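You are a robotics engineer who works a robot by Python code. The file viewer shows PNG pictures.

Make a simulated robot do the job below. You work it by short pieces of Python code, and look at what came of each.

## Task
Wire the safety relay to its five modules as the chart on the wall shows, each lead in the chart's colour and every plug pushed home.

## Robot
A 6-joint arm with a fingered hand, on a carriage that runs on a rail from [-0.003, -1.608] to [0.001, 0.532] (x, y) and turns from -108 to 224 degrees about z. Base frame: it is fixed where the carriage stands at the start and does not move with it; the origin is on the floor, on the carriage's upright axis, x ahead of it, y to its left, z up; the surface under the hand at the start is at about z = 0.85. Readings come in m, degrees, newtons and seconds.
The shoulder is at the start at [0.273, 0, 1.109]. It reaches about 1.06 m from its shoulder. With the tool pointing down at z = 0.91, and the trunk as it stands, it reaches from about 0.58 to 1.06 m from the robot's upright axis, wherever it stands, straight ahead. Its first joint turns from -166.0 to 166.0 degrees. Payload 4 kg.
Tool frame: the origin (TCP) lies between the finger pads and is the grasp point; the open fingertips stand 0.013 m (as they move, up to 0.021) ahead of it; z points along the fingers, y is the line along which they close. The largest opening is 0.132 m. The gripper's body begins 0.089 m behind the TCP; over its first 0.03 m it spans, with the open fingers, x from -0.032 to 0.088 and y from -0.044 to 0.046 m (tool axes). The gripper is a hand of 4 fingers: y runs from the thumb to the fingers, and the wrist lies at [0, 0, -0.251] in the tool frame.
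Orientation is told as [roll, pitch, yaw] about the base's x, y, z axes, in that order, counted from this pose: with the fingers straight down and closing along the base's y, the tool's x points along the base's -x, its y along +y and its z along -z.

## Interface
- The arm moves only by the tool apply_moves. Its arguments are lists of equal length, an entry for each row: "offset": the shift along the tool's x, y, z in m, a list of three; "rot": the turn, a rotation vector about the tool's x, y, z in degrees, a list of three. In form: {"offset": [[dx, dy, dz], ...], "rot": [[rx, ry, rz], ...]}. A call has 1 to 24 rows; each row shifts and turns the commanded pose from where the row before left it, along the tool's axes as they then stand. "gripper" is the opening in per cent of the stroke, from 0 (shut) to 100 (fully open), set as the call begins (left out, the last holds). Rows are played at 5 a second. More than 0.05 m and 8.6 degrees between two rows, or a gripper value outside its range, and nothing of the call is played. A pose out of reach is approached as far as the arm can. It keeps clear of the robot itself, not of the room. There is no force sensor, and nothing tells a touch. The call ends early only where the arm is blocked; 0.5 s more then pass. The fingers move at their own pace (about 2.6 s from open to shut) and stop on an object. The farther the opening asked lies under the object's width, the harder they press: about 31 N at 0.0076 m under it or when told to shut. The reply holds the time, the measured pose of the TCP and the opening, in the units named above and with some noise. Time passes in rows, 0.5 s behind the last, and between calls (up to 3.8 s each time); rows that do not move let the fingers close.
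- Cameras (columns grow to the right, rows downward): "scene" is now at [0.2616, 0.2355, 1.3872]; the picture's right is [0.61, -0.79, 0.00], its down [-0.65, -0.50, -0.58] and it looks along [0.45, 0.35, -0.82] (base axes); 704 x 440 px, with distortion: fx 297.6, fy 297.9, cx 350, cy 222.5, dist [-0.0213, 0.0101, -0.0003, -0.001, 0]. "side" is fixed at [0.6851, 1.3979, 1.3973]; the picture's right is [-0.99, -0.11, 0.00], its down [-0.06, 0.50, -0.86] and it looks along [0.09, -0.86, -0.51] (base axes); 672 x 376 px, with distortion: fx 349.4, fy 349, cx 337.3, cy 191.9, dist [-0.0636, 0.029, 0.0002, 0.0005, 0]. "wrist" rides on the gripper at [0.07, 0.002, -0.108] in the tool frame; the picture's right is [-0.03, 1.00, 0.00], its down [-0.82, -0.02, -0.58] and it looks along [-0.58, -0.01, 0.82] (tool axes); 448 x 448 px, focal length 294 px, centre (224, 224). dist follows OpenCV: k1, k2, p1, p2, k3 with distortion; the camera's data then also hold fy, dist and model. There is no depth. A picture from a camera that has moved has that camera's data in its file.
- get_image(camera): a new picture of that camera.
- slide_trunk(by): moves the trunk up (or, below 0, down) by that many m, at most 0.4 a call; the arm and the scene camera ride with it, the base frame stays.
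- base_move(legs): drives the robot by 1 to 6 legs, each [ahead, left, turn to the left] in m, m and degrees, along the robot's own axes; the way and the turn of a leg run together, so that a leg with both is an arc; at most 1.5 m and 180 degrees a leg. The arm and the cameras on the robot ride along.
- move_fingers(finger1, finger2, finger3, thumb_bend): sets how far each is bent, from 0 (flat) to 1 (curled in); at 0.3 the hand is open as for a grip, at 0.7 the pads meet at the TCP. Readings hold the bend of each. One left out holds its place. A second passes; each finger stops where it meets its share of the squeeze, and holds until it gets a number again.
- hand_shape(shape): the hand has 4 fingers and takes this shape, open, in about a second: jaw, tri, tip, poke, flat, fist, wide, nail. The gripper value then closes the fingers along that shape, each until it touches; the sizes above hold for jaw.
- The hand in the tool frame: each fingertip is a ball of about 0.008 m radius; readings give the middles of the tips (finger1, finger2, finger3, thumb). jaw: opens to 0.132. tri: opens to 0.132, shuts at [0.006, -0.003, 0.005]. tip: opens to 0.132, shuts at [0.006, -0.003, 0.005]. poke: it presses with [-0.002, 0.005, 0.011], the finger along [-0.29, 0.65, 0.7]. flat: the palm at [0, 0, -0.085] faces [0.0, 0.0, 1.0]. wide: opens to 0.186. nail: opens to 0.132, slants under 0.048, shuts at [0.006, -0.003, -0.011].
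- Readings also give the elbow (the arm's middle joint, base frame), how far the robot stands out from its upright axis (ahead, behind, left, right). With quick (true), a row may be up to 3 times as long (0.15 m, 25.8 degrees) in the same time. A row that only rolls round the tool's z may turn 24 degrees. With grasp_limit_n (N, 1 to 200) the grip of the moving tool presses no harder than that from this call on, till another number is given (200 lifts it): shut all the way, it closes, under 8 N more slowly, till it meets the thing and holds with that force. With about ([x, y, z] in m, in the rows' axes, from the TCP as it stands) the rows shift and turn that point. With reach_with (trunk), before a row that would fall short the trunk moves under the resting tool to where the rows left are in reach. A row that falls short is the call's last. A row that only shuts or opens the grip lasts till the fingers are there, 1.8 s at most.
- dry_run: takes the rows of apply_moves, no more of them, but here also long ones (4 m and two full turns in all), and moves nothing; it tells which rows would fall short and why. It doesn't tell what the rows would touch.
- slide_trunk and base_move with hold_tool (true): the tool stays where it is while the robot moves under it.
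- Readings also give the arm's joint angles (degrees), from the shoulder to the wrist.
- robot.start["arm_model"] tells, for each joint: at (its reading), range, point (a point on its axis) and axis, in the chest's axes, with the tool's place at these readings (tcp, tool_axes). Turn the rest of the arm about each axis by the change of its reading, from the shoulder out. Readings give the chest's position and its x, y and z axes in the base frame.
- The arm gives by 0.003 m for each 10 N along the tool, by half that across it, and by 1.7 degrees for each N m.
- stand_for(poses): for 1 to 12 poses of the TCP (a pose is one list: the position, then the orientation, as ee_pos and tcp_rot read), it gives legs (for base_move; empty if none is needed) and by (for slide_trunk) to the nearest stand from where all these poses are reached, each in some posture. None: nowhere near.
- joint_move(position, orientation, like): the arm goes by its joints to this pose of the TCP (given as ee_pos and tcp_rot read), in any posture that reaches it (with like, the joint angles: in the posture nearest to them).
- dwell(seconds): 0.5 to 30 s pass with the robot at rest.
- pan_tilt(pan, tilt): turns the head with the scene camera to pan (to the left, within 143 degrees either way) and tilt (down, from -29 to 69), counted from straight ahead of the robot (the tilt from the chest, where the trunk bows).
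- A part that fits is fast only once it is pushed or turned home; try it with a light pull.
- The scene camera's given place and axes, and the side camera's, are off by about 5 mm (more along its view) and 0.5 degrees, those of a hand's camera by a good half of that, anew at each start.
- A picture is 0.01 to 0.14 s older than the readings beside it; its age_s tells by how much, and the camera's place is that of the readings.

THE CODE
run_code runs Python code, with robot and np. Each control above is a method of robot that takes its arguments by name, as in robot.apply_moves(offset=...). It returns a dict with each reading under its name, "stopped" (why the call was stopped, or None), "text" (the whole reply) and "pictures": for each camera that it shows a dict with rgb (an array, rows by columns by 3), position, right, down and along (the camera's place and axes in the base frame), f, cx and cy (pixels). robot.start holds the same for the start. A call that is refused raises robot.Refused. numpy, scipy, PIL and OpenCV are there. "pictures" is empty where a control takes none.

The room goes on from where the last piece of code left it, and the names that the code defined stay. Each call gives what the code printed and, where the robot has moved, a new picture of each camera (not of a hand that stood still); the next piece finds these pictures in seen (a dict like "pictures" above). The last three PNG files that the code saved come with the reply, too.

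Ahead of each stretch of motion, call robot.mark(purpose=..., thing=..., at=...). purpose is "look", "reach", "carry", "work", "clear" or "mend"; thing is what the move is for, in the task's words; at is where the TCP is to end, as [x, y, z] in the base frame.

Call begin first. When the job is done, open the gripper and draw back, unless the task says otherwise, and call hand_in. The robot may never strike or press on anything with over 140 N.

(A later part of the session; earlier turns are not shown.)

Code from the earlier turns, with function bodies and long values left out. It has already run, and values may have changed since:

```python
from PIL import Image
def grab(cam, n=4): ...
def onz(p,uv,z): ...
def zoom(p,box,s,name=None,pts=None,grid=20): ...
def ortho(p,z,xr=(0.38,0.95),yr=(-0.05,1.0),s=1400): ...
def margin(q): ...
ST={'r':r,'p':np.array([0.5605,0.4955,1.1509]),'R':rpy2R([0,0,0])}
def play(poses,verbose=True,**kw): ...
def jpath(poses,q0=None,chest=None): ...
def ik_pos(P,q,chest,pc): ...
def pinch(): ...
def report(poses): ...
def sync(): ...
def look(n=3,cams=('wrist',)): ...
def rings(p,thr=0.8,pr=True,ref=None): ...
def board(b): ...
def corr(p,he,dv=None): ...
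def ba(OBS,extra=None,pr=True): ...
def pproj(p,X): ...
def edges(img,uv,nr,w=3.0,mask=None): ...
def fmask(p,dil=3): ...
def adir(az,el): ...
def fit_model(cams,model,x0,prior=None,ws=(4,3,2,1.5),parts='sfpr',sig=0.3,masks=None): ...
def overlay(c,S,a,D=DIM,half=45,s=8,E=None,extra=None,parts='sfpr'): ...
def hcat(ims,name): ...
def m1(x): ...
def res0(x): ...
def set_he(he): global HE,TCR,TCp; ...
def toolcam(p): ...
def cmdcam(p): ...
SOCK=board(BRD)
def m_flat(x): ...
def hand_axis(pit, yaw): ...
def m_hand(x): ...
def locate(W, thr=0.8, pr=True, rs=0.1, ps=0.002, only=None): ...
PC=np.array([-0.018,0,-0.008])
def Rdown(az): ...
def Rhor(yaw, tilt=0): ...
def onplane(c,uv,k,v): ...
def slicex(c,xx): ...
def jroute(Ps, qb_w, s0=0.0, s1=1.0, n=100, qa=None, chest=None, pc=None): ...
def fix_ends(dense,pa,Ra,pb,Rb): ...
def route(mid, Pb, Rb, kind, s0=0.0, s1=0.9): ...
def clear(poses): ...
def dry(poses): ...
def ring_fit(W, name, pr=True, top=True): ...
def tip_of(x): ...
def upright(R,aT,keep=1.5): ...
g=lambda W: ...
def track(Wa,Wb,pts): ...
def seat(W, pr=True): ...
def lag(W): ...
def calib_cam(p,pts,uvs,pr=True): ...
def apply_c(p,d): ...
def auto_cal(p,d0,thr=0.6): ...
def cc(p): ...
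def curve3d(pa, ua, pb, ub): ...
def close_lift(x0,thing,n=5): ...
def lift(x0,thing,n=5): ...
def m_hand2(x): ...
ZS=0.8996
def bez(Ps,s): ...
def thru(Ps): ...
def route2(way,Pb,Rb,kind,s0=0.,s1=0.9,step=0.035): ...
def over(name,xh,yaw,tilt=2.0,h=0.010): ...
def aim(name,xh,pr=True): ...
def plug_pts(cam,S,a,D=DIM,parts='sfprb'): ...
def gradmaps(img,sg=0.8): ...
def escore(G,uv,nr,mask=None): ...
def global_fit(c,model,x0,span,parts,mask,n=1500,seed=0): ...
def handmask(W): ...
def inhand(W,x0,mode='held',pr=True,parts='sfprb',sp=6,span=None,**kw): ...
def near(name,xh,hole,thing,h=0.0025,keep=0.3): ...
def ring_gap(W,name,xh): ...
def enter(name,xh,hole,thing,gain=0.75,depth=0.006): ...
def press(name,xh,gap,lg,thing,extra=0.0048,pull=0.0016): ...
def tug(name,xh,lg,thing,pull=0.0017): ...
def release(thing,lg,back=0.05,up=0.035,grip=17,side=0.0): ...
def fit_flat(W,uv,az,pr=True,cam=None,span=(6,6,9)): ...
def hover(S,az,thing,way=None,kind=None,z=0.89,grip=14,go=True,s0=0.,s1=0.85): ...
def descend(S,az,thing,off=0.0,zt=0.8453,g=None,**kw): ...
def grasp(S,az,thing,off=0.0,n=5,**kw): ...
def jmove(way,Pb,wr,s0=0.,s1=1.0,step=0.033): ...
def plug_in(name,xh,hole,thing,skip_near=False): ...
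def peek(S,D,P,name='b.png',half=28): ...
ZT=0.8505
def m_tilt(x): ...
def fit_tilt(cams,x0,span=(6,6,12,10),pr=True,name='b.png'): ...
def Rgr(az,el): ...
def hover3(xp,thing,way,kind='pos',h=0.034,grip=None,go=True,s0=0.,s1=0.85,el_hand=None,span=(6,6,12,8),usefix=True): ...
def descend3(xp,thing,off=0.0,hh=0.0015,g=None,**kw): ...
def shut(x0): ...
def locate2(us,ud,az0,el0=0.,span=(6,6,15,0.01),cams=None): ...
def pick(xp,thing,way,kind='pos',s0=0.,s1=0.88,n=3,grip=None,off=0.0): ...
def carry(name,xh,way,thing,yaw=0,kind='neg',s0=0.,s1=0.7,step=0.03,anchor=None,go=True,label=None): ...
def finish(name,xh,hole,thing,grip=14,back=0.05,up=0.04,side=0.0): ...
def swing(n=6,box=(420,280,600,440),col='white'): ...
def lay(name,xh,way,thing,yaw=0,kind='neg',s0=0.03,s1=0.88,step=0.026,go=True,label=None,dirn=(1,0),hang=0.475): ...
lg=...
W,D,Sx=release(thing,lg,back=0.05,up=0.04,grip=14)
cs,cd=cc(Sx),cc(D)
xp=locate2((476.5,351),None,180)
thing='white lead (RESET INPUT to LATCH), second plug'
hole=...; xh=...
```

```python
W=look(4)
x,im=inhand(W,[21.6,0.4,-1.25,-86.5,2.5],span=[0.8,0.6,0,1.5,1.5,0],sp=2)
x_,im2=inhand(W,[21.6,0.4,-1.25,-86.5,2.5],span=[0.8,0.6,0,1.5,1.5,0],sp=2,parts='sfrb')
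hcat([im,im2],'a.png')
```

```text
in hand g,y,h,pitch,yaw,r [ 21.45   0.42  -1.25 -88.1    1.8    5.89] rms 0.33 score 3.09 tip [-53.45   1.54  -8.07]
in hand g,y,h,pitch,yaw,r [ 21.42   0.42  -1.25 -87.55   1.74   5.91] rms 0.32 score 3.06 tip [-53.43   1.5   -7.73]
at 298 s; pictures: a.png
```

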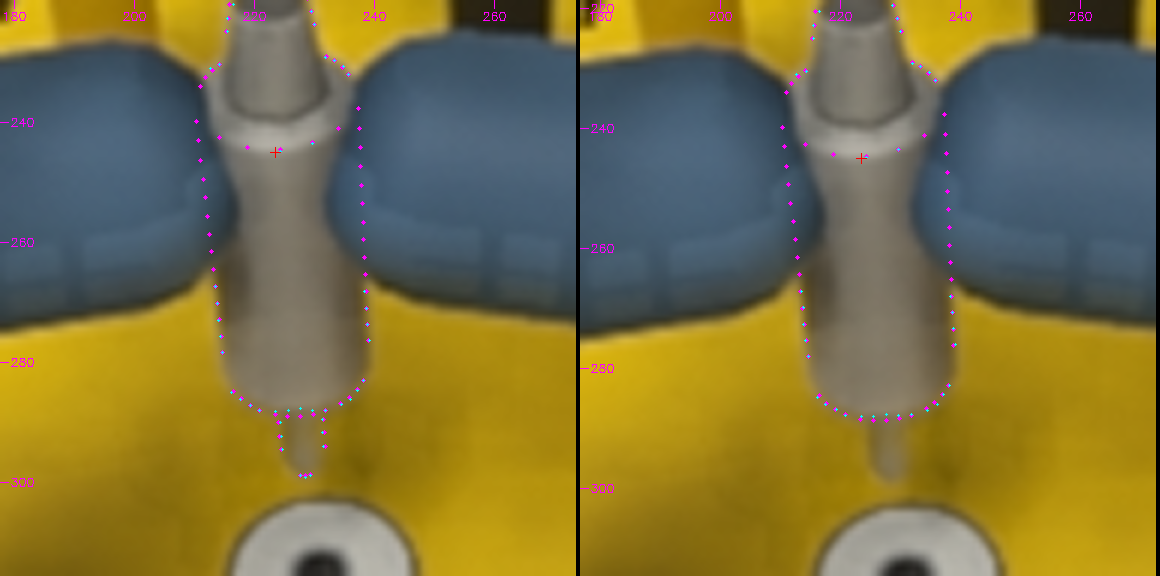

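```python
def aim(name,xh,pr=True,first=False):
    W=look(3); lag(W); xh=np.array(xh,float)
    if first: xh=xh+[-0.5,0,0,2.6,-0.4,0]
    x,im=inhand(W,xh,span=[1.0,0.8,0,2.2,2,0] if first else [0.7,0.6,0,1.0,1.2,0],sp=2 if first else 1)
    Xf,Xp,uvc=ring_fit(W,name,pr=False); c=cmdcam(W)
    hole=onz(c,uvc,ZS)[0]; tipT,aT=tip_of(x); tip=ST['p']+ST['R']@tipT
    print('hole',hole,'vs board',((hole-SOCK[name])*1e3).round(1),'ring by size z',round(Xf[2],4),'hole-tip mm',((hole-tip)*1e3).round(2),'axis',(ST['R']@aT).round(3))
    z=zoom(W,(190,255,265,345),6,pts=np.r_[pproj(c,np.array([tip,np.r_[tip[:2],ZS]])),[uvc]])
    return W,x,hole,[im,z]
SRC={}
def carry(name,xh,way,thing,yaw=0,kind='neg',s0=0.,s1=0.7,step=0.03,anchor=None,go=True,label=None):
    Pb,Rb=over(name,np.array(xh)+[-0.5,0,0,2.6,-0.4,0],yaw,tilt=0.5,h=0.012)
    poses,sol=route2(way,Pb,Rb,kind,s0,s1,step=step); Q=report(poses); clear(poses); Q,E=jpath(poses)
    if anchor:
        H=np.array([p+R@PC for p,R in poses]); print('span max',np.linalg.norm(H-np.r_[SOCK[anchor][:2],0.94],axis=1).max().round(3))
    if not go: print(Q[::3].round(0)); return poses
    if E.max()>1e-3 or min(margin(q) for q in Q)<3: print('PATH DOUBTFUL, not moved'); return None,xh,None
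    robot.mark(purpose='carry', thing=thing+', to '+(label or name), at=poses[-1][0].tolist())
    r=play(poses,grasp_limit_n=16)
    W,xh,hole,ims=aim(name,xh,first=True); hcat(ims,'a.png'); return W,xh,hole
def lay(name,xh,way,thing,yaw=0,kind='neg',s0=0.03,s1=0.88,step=0.026,go=True,label=None,dirn=(1,0),hang=0.475):
    R0=ST['R'].copy(); p0=ST['p'].copy(); ex=p0+R0@np.array([0.045,0,-0.01]); dz=ZT+hang-ex[2]; d=np.r_[dirn,0]/np.linalg.norm(dirn)
    pre=[(p0+d*f+[0,0,z],R0) for f,z in ((0,dz*0.35),(0.002,dz*0.75),(0.005,dz+0.001),(0.010,dz-0.003),(0.017,dz-0.006),(0.027,dz-0.010))]
    Pb,Rb=over(name,np.array(xh)+[-0.5,0,0,2.6,-0.4,0],yaw,tilt=0.5,h=0.012)
    ST['p']=pre[-1][0]
    try: print('from',pinch().round(3)); poses,sol=route2(way,Pb,Rb,kind,s0,s1,step=step)
    finally: ST['p']=p0
    poses=pre+poses; Q=report(poses); clear(poses); Q,E=jpath(poses)
    print(np.array([p+R@np.array([0.045,0,-0.01]) for p,R in poses[::3]]).round(3))
    if not go: return poses
    if E.max()>1e-3 or min(margin(q) for q in Q)<3: print('PATH DOUBTFUL, not moved'); return None,xh,None
    robot.mark(purpose='carry', thing=thing+', to '+(label or name), at=poses[-1][0].tolist())
    r=play(poses)
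    W,xh,hole,ims=aim(name,xh,first=True); hcat(ims,'a.png'); return W,xh,hole
xh=np.array([21.44,0.42,-1.25,-87.8,1.8,5.89])
xh,lg,out=finish('LATCH',xh,hole,thing)
if out: W,D,Sx=out
```

```text
t 298.6 stopped None pos [0.8771 0.5027 0.9578] err mm [0.  0.4 2.6] rot err [ 0.06 -0.02 -0.24] w 0.0 bend [0.76, 0.73, 0.74, 0.85]
   tips [[0.0176, 0.0043, -0.0116], [-0.0179, 0.0117, -0.0103], [-0.0178, -0.0097, -0.0109], [0.0187, -0.0077, -0.011]] q [-40.2, 53.2, 0.0, 117.3, 41.3, -80.4, 85.6] chest [0.2725, 0.202, 1.1078]
lag mm [0.5 0.4 1.1]
in hand g,y,h,pitch,yaw,r [ 21.49   0.45  -1.25 -88.25   1.89   5.88] rms 0.48 score 2.91 tip [-53.49   1.62  -8.17]
hole [0.8656 0.5023 0.8996] vs board [-0.3 -0.3 -2.6] ring by size z 0.8977 hole-tip mm [-0.95 -0.12 -2.46] axis [-0.013 -0.001 -1.   ]
t 299.9 stopped None pos [0.8778 0.5031 0.949 ] err mm [1.4 0.9 2.3] rot err [ 0.01 -0.1  -0.04] w 0.0 bend [0.76, 0.73, 0.74, 0.85]
   tips [[0.0176, 0.0043, -0.0116], [-0.0179, 0.0117, -0.0103], [-0.0178, -0.0097, -0.0109], [0.0187, -0.0077, -0.011]] q [-40.2, 54.2, 0.0, 116.8, 41.3, -80.7, 85.9] chest [0.2723, 0.202, 1.1078]
lag mm [1.3 0.9 1.8]
in hand g,y,h,pitch,yaw,r [ 21.1    0.46  -1.25 -88.25   2.05   5.88] rms 0.31 score 2.72 tip [-53.1    1.71  -8.18]
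gap shoulder-ring mm 11.6 side 0.6 score 35.8
t 301.6 stopped None pos [0.8775 0.5024 0.9395] err mm [1.1 0.2 7.9] rot err [ 0.14 -0.21 -0.14] w 0.0 bend [0.77, 0.74, 0.74, 0.85]
   tips [[0.0176, 0.0043, -0.0116], [-0.0189, 0.0115, -0.0121], [-0.0183, -0.0096, -0.0118], [0.0182, -0.006, -0.0109]] q [-40.3, 55.6, 0.0, 116.3, 41.3, -81.6, 86.6] chest [0.2726, 0.2018, 1.1087]
lag mm [0.6 0.7 7.6]
in hand g,y,h,pitch,yaw,r [ 20.91   0.55  -1.25 -88.26   1.86   6.08] rms 0.36 score 2.61 tip [-52.91   1.68  -8.19]
gap shoulder-ring mm 0.6 side 0.0 score 27.7
t 302.3 stopped None pos [0.8768 0.5029 0.9397] err mm [ 0.4  0.7 -1.2] rot err [ 0.02  0.13 -0.03] w 0.0 bend [0.77, 0.74, 0.74, 0.85]
   tips [[0.0176, 0.0043, -0.0116], [-0.0189, 0.0115, -0.0121], [-0.0183, -0.0096, -0.0118], [0.0182, -0.006, -0.0109]] q [-40.3, 55.2, 0.0, 116.7, 41.3, -81.3, 86.4] chest [0.2727, 0.2012, 1.1091]
lag mm [ 0.1 -0.1 -0.7]
in hand g,y,h,pitch,yaw,r [ 21.78   0.5   -1.25 -88.26   2.23   6.19] rms 0.38 score 2.54 tip [-53.77   1.89  -8.16]
gap shoulder-ring mm -0.4 side 0.0 score 29.8
HOME
in hand g,y,h,pitch,yaw,r [ 21.77   0.49  -1.25 -88.26   2.23   6.19] rms 0.36 score 2.54 tip [-53.77   1.88  -8.16]
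gap shoulder-ring mm -0.4 side 0.0 score 29.7
t 304.8 stopped None pos [0.8262 0.5041 0.9797] err mm [-0.2  1.8 -0.5] rot err [ 0.02  0.01 -0.13] w 0.0196 bend [0.7, 0.7, 0.7, 0.55]
   tips [[0.0183, 0.017, -0.011], [-0.0175, 0.0168, -0.0106], [-0.0178, -0.0176, -0.0109], [0.018, -0.0186, -0.0111]] q [-44.7, 48.5, 0.0, 124.8, 45.5, -82.7, 87.1] chest [0.2725, 0.2011, 1.1093]
at 305 s; pictures: scene, wrist, side, c.png, a.png
```

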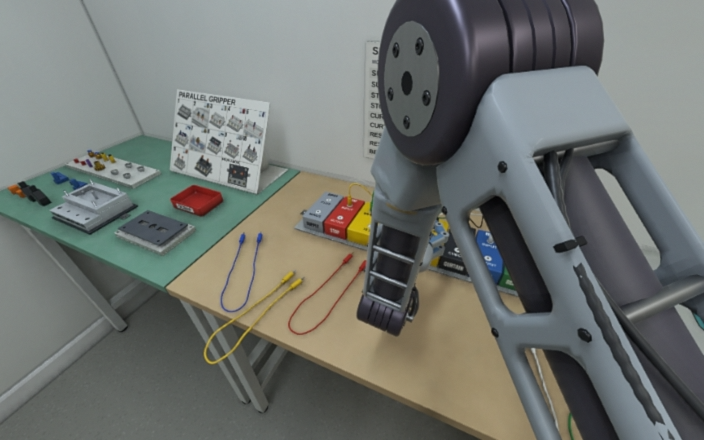

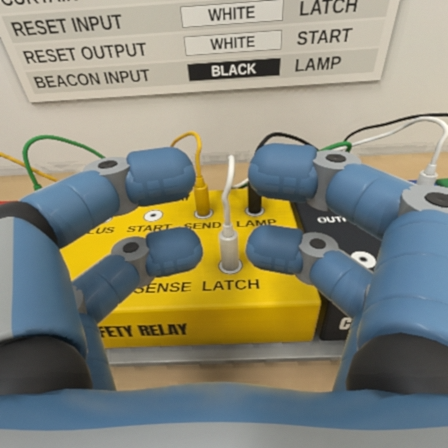

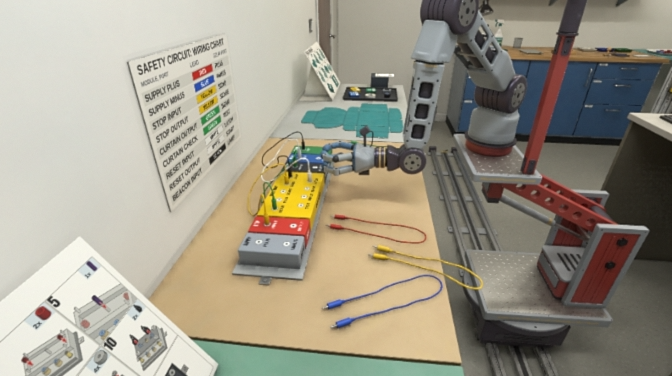

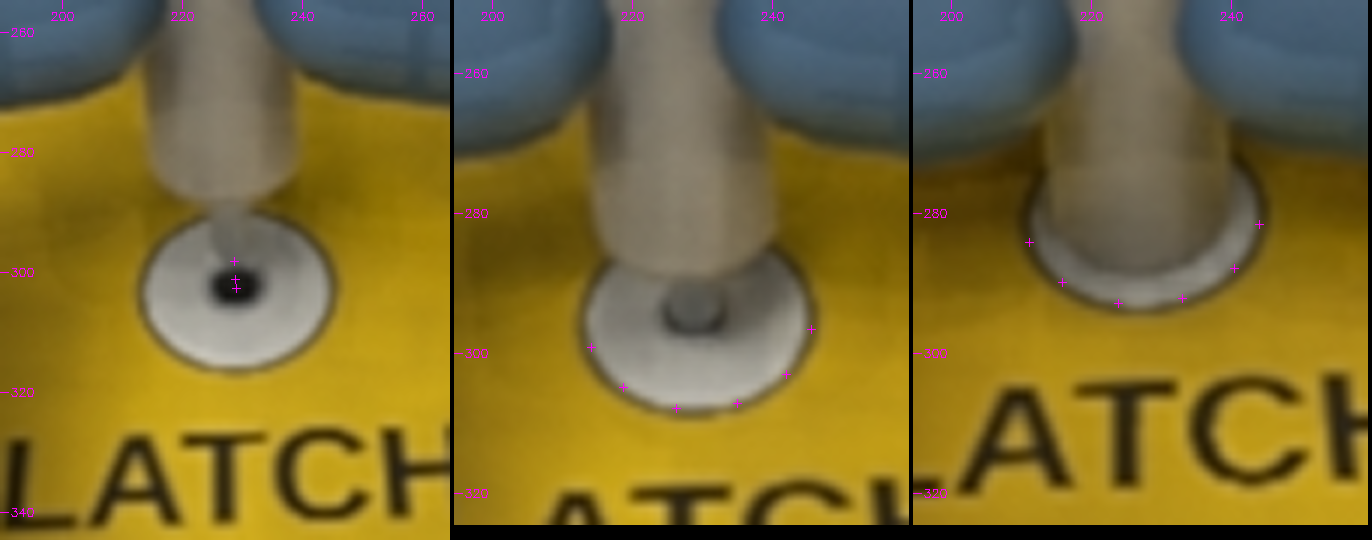

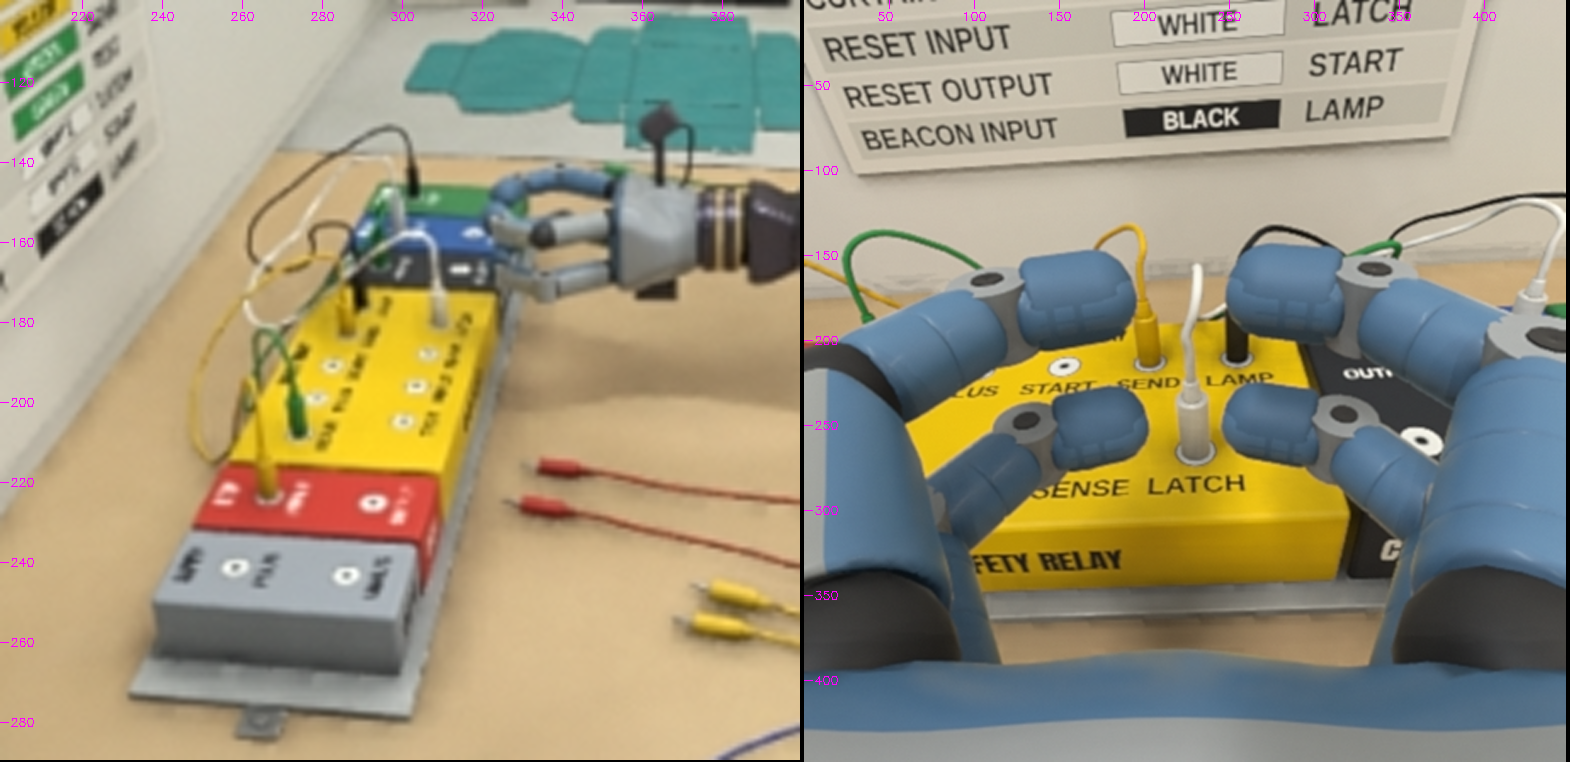

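```python
Image.fromarray(ortho(cs,0.856,(0.5,0.84),(0.03,0.33),2600)).save('a.png')
xp=fit_tilt([cs,cd],[725,237,15,0],span=(6,6,8,0.01),name='b.png')
thing='white lead (RESET OUTPUT to START), first plug'
S,a,_=m_tilt(xp)
way=[[0.76,0.43,0.985],[0.71,0.29,0.965]]
poses=hover(S,xp[2],thing,way=way,kind='pos',go=False,s1=0.88); Q,E=jpath(poses); print(Q[::3].round(0))
```

```text
plug x,y,az,el [724.79 237.78  12.89  -0.  ] score 4.05
28 rows; max ik err 1e-05 min margin 3.8 min|j6| 0.1 max dq [ 2.  3.  0.  3.  5.  5. 10.] q end [ -4.  28.   0. 129.  -0.  23. -99.]
  wrist x 0.557 0.688 z min 1.0 j1 min -44.0
  clearance mm [ 79  83  87  92  98 100 100 102 103 105 107 110 113 114 112 110 109 106 102  99  95  90  86  81  76  67  45  35] x max 0.823
[[-44.  47.   0. 126.  44. -81.  84.]
 [-42.  38.   0. 133.  39. -68.  62.]
 [-38.  30.   0. 138.  34. -54.  40.]
 [-33.  23.   0. 141.  28. -41.  18.]
 [-28.  17.   0. 143.  23. -27.  -5.]
 [-21.  14.   0. 143.  17. -13. -27.]
 [-15.  14.   0. 141.   8.  -0. -46.]
 [-10.  16.   0. 136.   6.  13. -70.]
 [ -7.  22.   0. 130.   1.  25. -90.]
 [ -4.  28.   0. 129.  -0.  23. -99.]]
at 305 s; pictures: a.png, b.png
```

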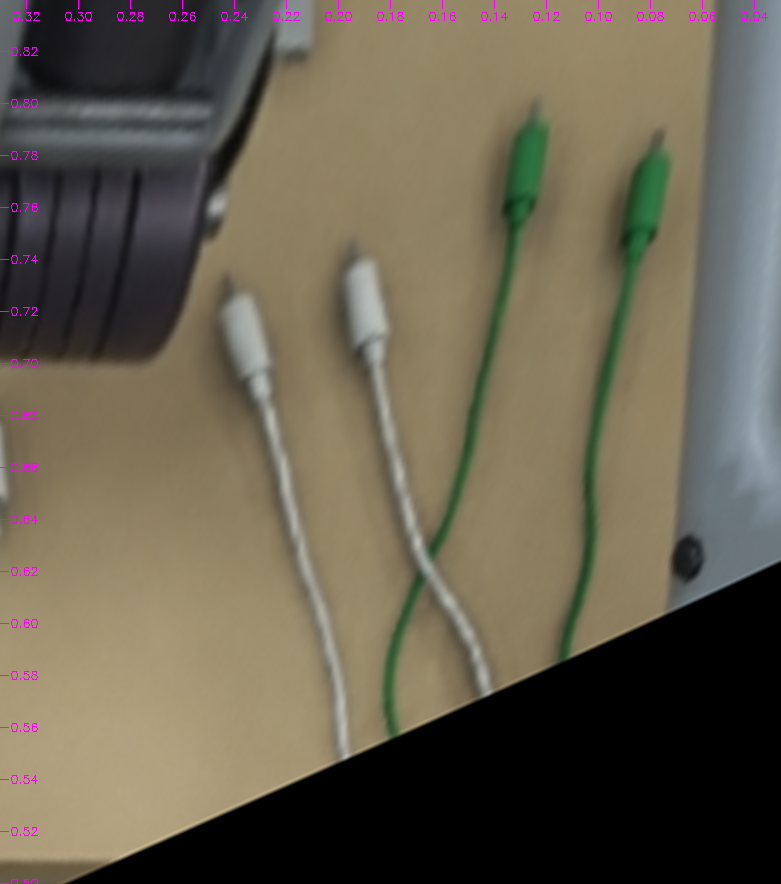

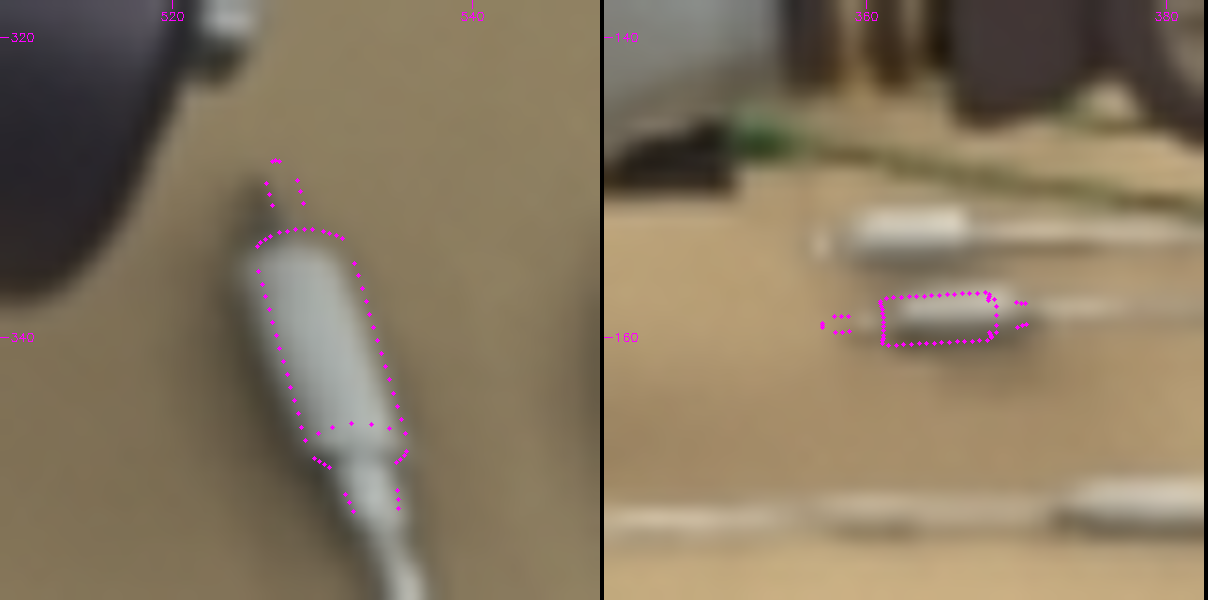

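```python
xp=np.array([723.5,239,14,0])
W,xh,ok=pick(xp,thing,way=[[0.785,0.43,0.99],[0.74,0.29,0.97]])
```

```text
28 rows; max ik err 1e-05 min margin 7.0 min|j6| 1.2 max dq [2. 3. 0. 2. 2. 5. 8.] q end [  -4.   28.    0.  130.   -0.   23. -100.]
  wrist x 0.571 0.699 z min 1.0 j1 min -44.0
  clearance mm [ 80  85  91  97 103 106 107 108 110 112 114 116 117 117 114 111 109 105 101  97  92  88  84  79  74  67  45  35] x max 0.824
t 311.4 stopped None pos [0.6871 0.2294 0.8825] err mm [ 1.  -0.3  0.5] rot err [-0.17  0.27  0.2 ] w 0.0196 bend [0.7, 0.7, 0.7, 0.55]
   tips [[0.0183, 0.017, -0.011], [-0.0175, 0.0168, -0.0106], [-0.0178, -0.0176, -0.0109], [0.018, -0.0186, -0.0111]] q [-3.8, 27.9, 0.0, 129.5, -0.2, 22.8, -99.8] chest [0.2725, 0.2011, 1.1094]
flat [719.96 239.45  16.54] rms 0.63 score 3.84
t 312.9 stopped None pos [0.6841 0.2293 0.8478] err mm [1.  0.8 2.5] rot err [-0.15  0.16 -0.14] w 0.0197 bend [0.7, 0.7, 0.7, 0.55]
   tips [[0.0183, 0.017, -0.011], [-0.0175, 0.0168, -0.0106], [-0.0178, -0.0176, -0.0109], [0.018, -0.0171, -0.011]] q [-3.8, 32.6, 0.0, 130.0, -0.4, 17.6, -101.8] chest [0.2724, 0.201, 1.1094]
lag mm [1.  1.3 2.1]
in hand g,y,h,pitch,yaw,r [ 19.69  -0.79  -1.06 -90.69   0.27   6.06] rms 0.45 score 4.02 tip [-51.68  -0.63  -9.46]
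t 314.3 stopped None pos [0.6838 0.2308 0.8481] err mm [0.7 2.3 2.8] rot err [-0.08  0.29 -0.34] w 0.0033 bend [0.75, 0.72, 0.72, 0.61]
   tips [[0.0181, 0.0055, -0.0094], [-0.0175, 0.0131, -0.0105], [-0.0179, -0.0141, -0.0104], [0.0178, -0.0086, -0.0097]] q [-3.8, 32.5, 0.0, 129.9, -0.5, 17.9, -101.7] chest [0.2724, 0.201, 1.1094]
waited; gap was 27.2
in hand g,y,h,pitch,yaw,r [ 19.5   -0.61  -1.06 -89.98   1.52   5.94] rms 0.42 score 3.16 tip [-51.48   0.27  -9.05]
front gap 23.3 [[0.0181, 0.0055, -0.0094], [-0.0182, 0.0105, -0.0113], [-0.018, -0.0128, -0.0108], [0.0178, -0.0086, -0.0097]]
t 316.1 stopped None pos [0.6829 0.2284 0.8695] err mm [-0.2 -0.1  0.2] rot err [-0.06  0.19 -0.34] w 0.0022 bend [0.75, 0.73, 0.72, 0.61]
   tips [[0.0181, 0.0055, -0.0094], [-0.0182, 0.0105, -0.0113], [-0.018, -0.0128, -0.0108], [0.0178, -0.0086, -0.0097]] q [-3.6, 29.3, 0.0, 130.2, -0.3, 20.7, -102.1] chest [0.2725, 0.201, 1.1093]
in hand g,y,h,pitch,yaw,r [ 19.05  -0.63  -1.05 -89.4    1.42   5.89] rms 0.43 score 2.66 tip [-51.04   0.19  -8.71]
front gap 23.3
held
at 316 s; pictures: scene, wrist, side, b.png, a.png
```

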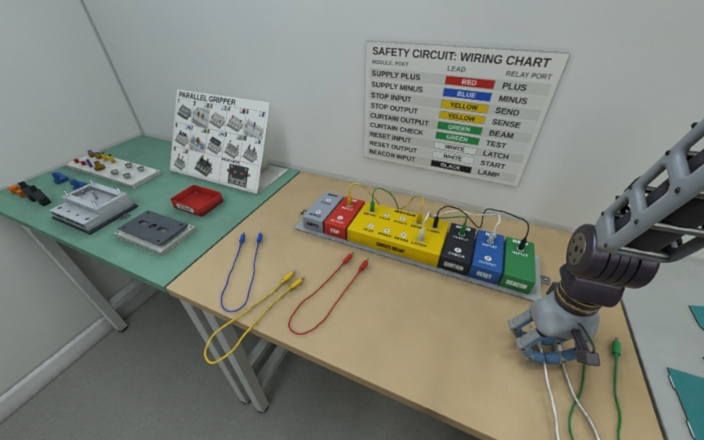

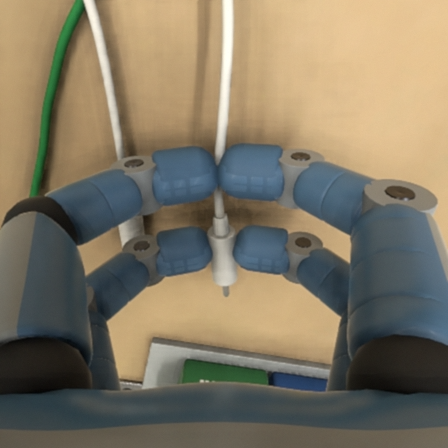

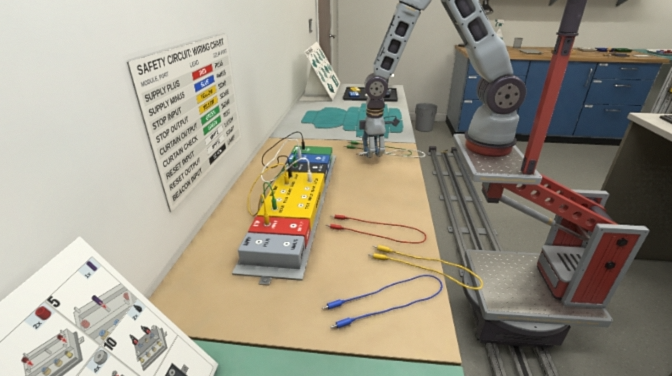

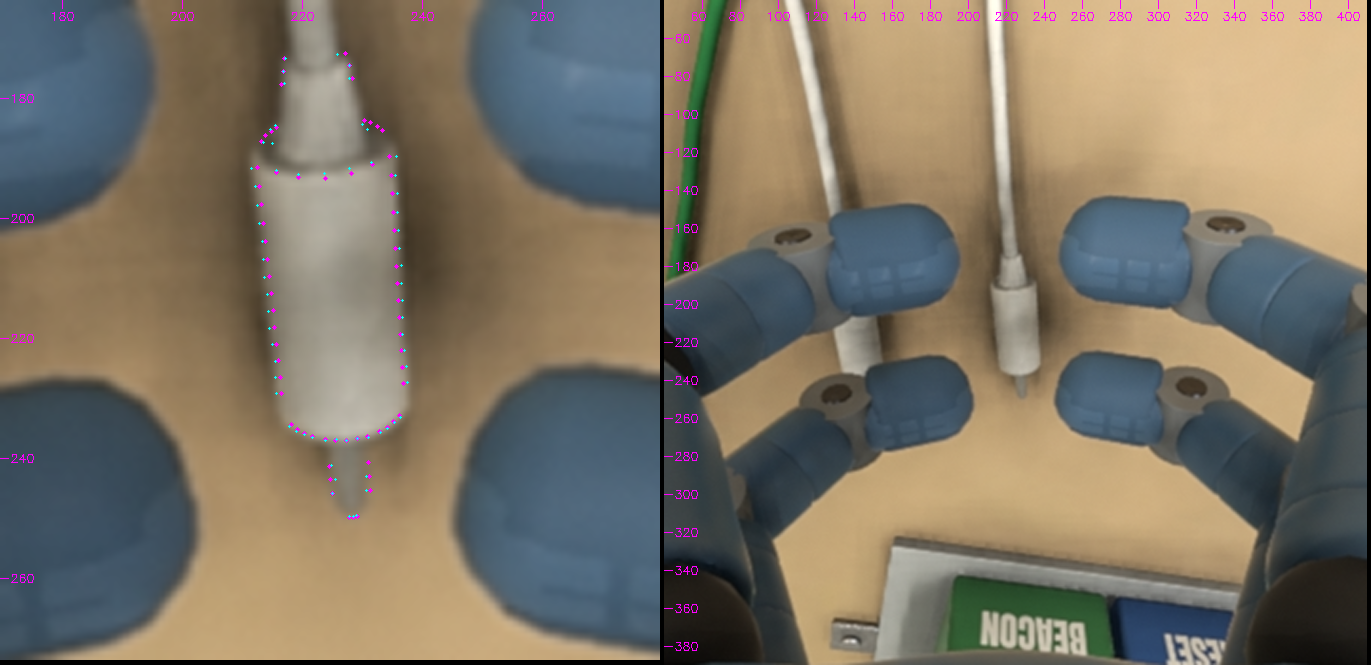

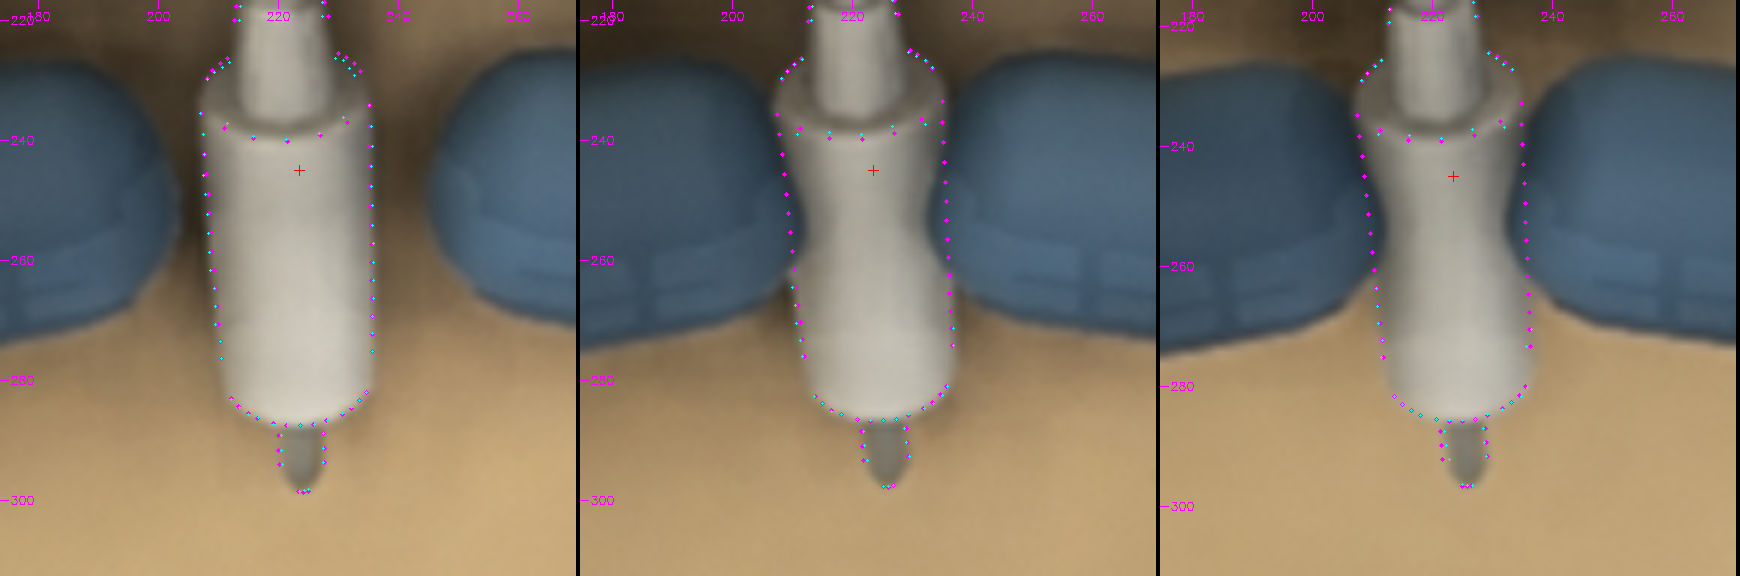

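```python
up_=jmove([[0.70,0.225,0.98],[0.695,0.205,1.15],[0.685,0.205,1.29],[0.665,0.265,1.365],[0.645,0.37,1.375]],[0.63,0.465,1.362],[0,50,10],step=0.031); Q=report(up_); print(Q[::3].round(0))
print(np.array([p+R@np.array([0.045,0,-0.01]) for p,R in up_[::2]]).round(3))
Q,E=jpath(up_)
if E.max()<1e-3 and min(margin(q) for q in Q)>3:
    robot.mark(purpose='carry', thing=thing+': lift the lead clear', at=up_[-1][0].tolist())
    play(up_,grasp_limit_n=16)
    swing(6,(300,250,480,420))
```

```text
25 rows; max ik err 1e-05 min margin 12.6 min|j6| 21.0 max dq [4. 5. 0. 2. 0. 1. 5.] q end [-38. -16.   0. 108.  -0.  50.  10.]
  wrist x 0.481 0.679 z min 1.134 j1 min -38.0
[[  -4.   27.    0.  131.   -0.   21. -100.]
 [  -3.   13.    0.  134.   -0.   25.  -86.]
 [  -2.   -1.    0.  134.    0.   29.  -71.]
 [  -1.  -12.    0.  132.    0.   33.  -56.]
 [  -1.  -21.    0.  127.    0.   36.  -42.]
 [  -7.  -26.    0.  122.    0.   40.  -28.]
 [ -19.  -27.    0.  117.   -0.   44.  -14.]
 [ -31.  -22.    0.  113.   -0.   47.   -0.]
 [ -38.  -16.    0.  108.   -0.   50.   10.]]
[[0.639 0.217 0.892]
 [0.638 0.223 0.95 ]
 [0.638 0.228 1.006]
 [0.639 0.233 1.063]
 [0.643 0.235 1.121]
 [0.649 0.237 1.179]
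 [0.653 0.245 1.24 ]
 [0.649 0.269 1.297]
 [0.638 0.311 1.344]
 [0.624 0.367 1.368]
 [0.611 0.426 1.373]
 [0.601 0.485 1.372]
 [0.597 0.518 1.37 ]]
t 322.3 stopped None pos [0.6253 0.4849 1.3583] err mm [0.6 1.4 0.7] rot err [-0.25  0.11 -0.01] w 0.0002 bend [0.76, 0.74, 0.73, 0.85]
   tips [[0.0181, 0.0043, -0.0111], [-0.0183, 0.0089, -0.0115], [-0.0179, -0.0111, -0.012], [0.0198, -0.0081, -0.0104]] q [-38.6, -16.1, 0.0, 107.9, -0.3, 50.3, 10.2] chest [0.2724, 0.201, 1.1094]
at 325 s; pictures: scene, wrist, side, s.png
```

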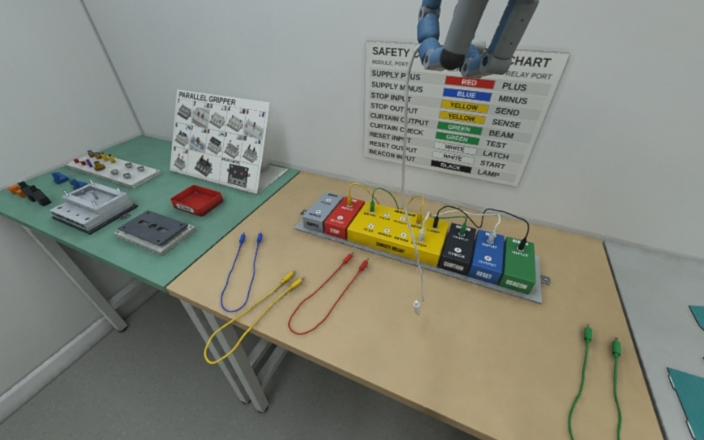

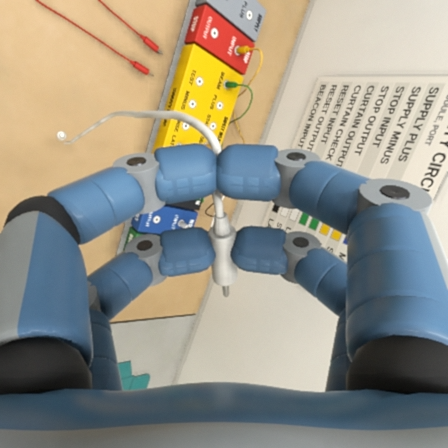

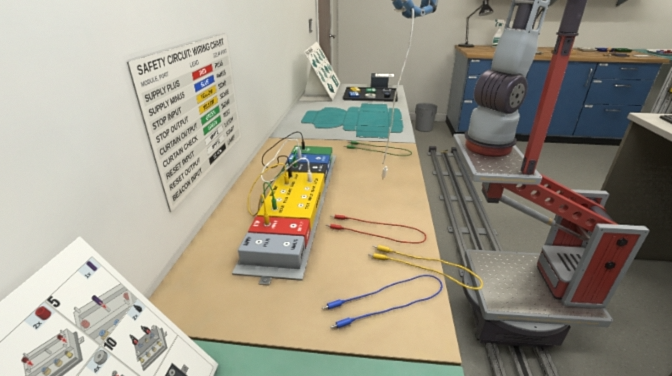

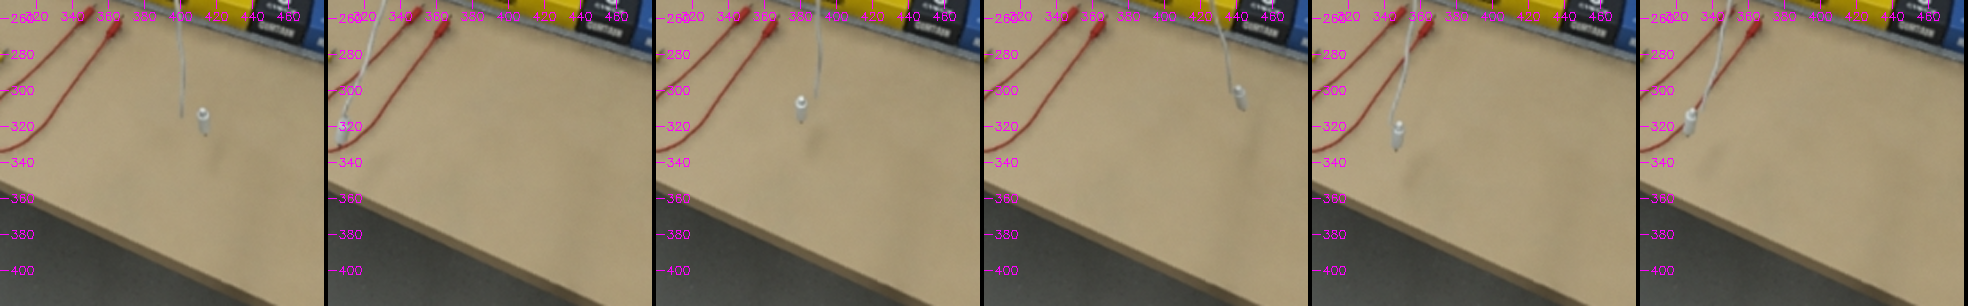

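```python
def brush(thing,hang=0.475):
    R0=ST['R'].copy(); p0=ST['p'].copy(); ex=p0+R0@np.array([0.045,0,-0.01]); dz=ZT+hang-ex[2]
    pre=[(p0+[f,0,z],R0) for f,z in ((0,dz*0.35),(0.001,dz*0.7),(0.002,dz+0.004),(0.003,dz+0.001),(0.005,dz-0.001),(0.007,dz-0.002),(0.009,dz-0.003))]
    robot.mark(purpose='carry', thing=thing+': lay the free end down', at=pre[-1][0].tolist()); play(pre)
brush(thing); swing(6,(300,250,480,420))
```

```text
t 327.8 stopped None pos [0.6358 0.4839 1.3123] err mm [2.1 0.4 2.5] rot err [-0.29 -0.03 -0.12] w 0.0002 bend [0.76, 0.74, 0.73, 0.85]
   tips [[0.0181, 0.0043, -0.0111], [-0.0183, 0.0089, -0.0115], [-0.0179, -0.0111, -0.012], [0.0198, -0.0081, -0.0104]] q [-37.5, -15.2, 0.0, 114.2, 0.7, 43.1, 8.6] chest [0.2725, 0.2011, 1.1093]
at 331 s; pictures: scene, wrist, side, s.png
```

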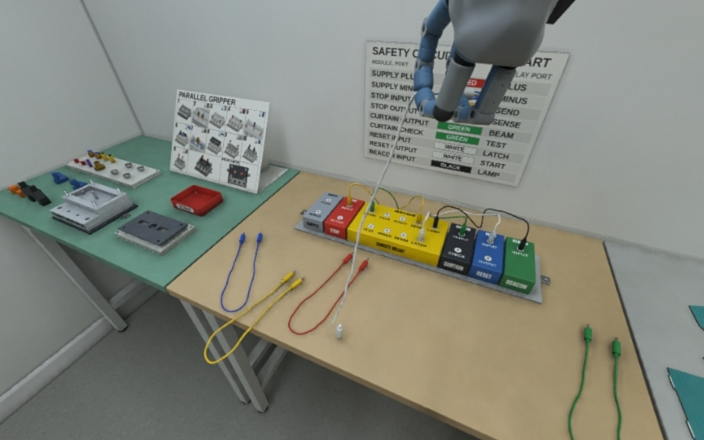

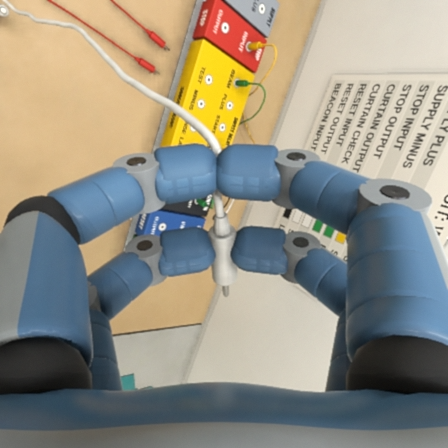

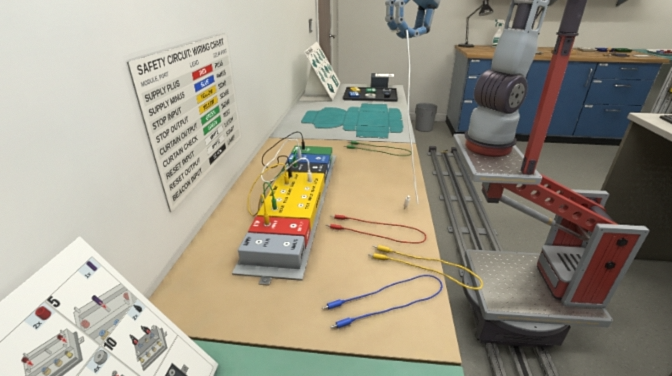

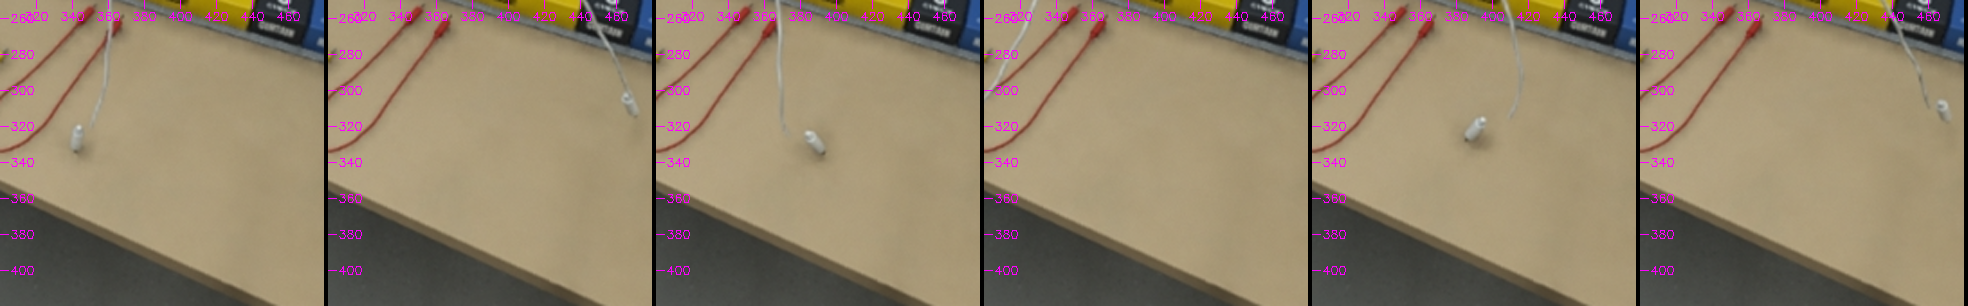

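```python
swing(8,(270,250,500,400))
```

```text
at 338 s; pictures: none, as the robot has not moved
```

View /tmp/s.png

```text
The path /tmp/s.png does not exist. Please provide a valid path.
```

```python
import os; print(os.getcwd())
def swing(n=8,box=(270,250,500,400)):
    ims=[zoom(grab('scene',1),box,1.6) for i in range(n)]
    Image.fromarray(np.concatenate([np.concatenate(ims[:n//2],1),np.concatenate(ims[n//2:],1)],0)).save('s.png')
swing()
```

```text
/workdir/runs/start0
at 346 s; pictures: s.png
```

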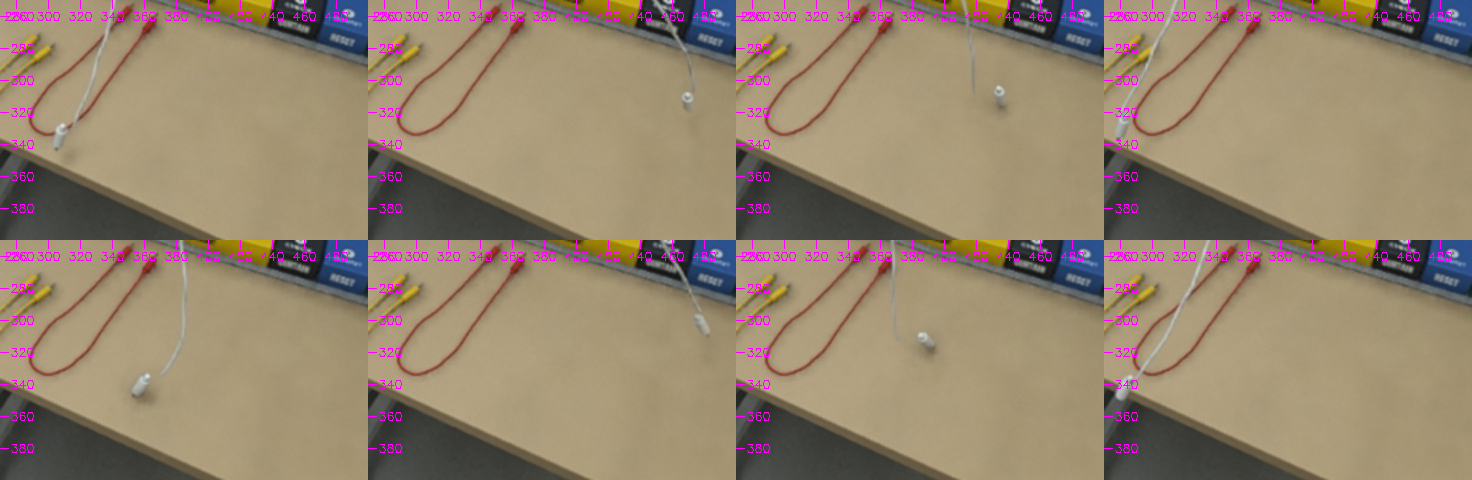

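```python
def trail(thing,exit_to,hang_z=1.304,n=10):
    R0=ST['R'].copy(); p0=ST['p'].copy(); ex=p0+R0@np.array([0.045,0,-0.01]); dz=hang_z-ex[2]; d=np.r_[np.array(exit_to)-ex[:2],0]
    fs=np.r_[0.01,0.03,0.07,np.linspace(0.14,1,n-3)]; zs=np.minimum(1,np.arange(1,n+1)/3.)
    return [(p0+d*f+[0,0,dz*z],R0) for f,z in zip(fs,zs)]
def lay2(name,xh,pre,way,thing,yaw=0,kind='neg',s0=0.0,s1=0.88,step=0.026,go=True,label=None):
    p0=ST['p'].copy(); R0=ST['R'].copy(); Pb,Rb=over(name,np.array(xh)+[-0.5,0,0,2.6,-0.4,0],yaw,tilt=0.5,h=0.012)
    ST['p'],ST['R']=pre[-1]
    try: print('from',pinch().round(3)); poses,sol=route2(way,Pb,Rb,kind,s0,s1,step=step)
    finally: ST['p'],ST['R']=p0,R0
    poses=pre+poses; Q=report(poses); clear(poses); Q,E=jpath(poses)
    print(np.array([p+R@np.array([0.045,0,-0.01]) for p,R in poses[::3]]).round(3))
    if not go: return poses
    if E.max()>1e-3 or min(margin(q) for q in Q)<3: print('PATH DOUBTFUL, not moved'); return None,xh,None
    robot.mark(purpose='carry', thing=thing+', to '+(label or name), at=poses[-1][0].tolist())
    r=play(poses)
    W,xh,hole,ims=aim(name,xh,first=True); hcat(ims,'a.png'); return W,xh,hole
pre=trail(thing,(0.765,0.525),n=11)
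W,xh,hole=lay2('START',xh,pre,[[0.83,0.50,1.22],[0.865,0.54,1.12],[0.90,0.565,1.03],[0.924,0.571,0.975]],thing,yaw=-20)
```

```text
from [0.798 0.472 1.296]
31 rows; max ik err 1e-05 min margin 30.7 min|j6| 2.2 max dq [2. 5. 0. 6. 4. 8. 5.] q end [-46.  62.   0.  87.  71. -74.  61.]
  wrist x 0.514 0.707 z min 0.978 j1 min -47.0
  clearance mm [436 430 424 424 424 424 424 424 424 424 424 393 362 342 321 301 279 259 238 216 194 172 151 129 109  89  72  55  33  15   7] x max 0.947
[[0.608 0.518 1.316]
 [0.628 0.519 1.304]
 [0.687 0.522 1.304]
 [0.745 0.524 1.304]
 [0.783 0.536 1.288]
 [0.822 0.554 1.252]
 [0.858 0.567 1.209]
 [0.888 0.574 1.157]
 [0.909 0.574 1.104]
 [0.92  0.57  1.055]
 [0.935 0.567 1.007]]
t 353.4 stopped None pos [0.9414 0.5635 0.9626] err mm [-0.5 -1.4  1. ] rot err [ 0.04 -0.08  0.01] w 0.0002 bend [0.76, 0.74, 0.73, 0.85]
   tips [[0.019, 0.0054, -0.0099], [-0.0171, 0.0105, -0.0114], [-0.0185, -0.0124, -0.0113], [0.019, -0.0083, -0.0098]] q [-45.8, 61.6, 0.0, 86.7, 71.0, -74.6, 61.2] chest [0.2725, 0.2011, 1.1094]
lag mm [-0.4 -0.5  0.6]
in hand g,y,h,pitch,yaw,r [ 18.11  -0.65  -1.05 -87.35   0.79   5.88] rms 0.6 score 3.09 tip [-50.12  -0.21  -7.56]
hole [0.9315 0.5698 0.8996] vs board [ 0.5 -0.1 -2.6] ring by size z 0.898 hole-tip mm [ -0.65   0.17 -12.45] axis [-0.016  0.01  -1.   ]
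at 353 s; pictures: scene, wrist, side, a.png
```

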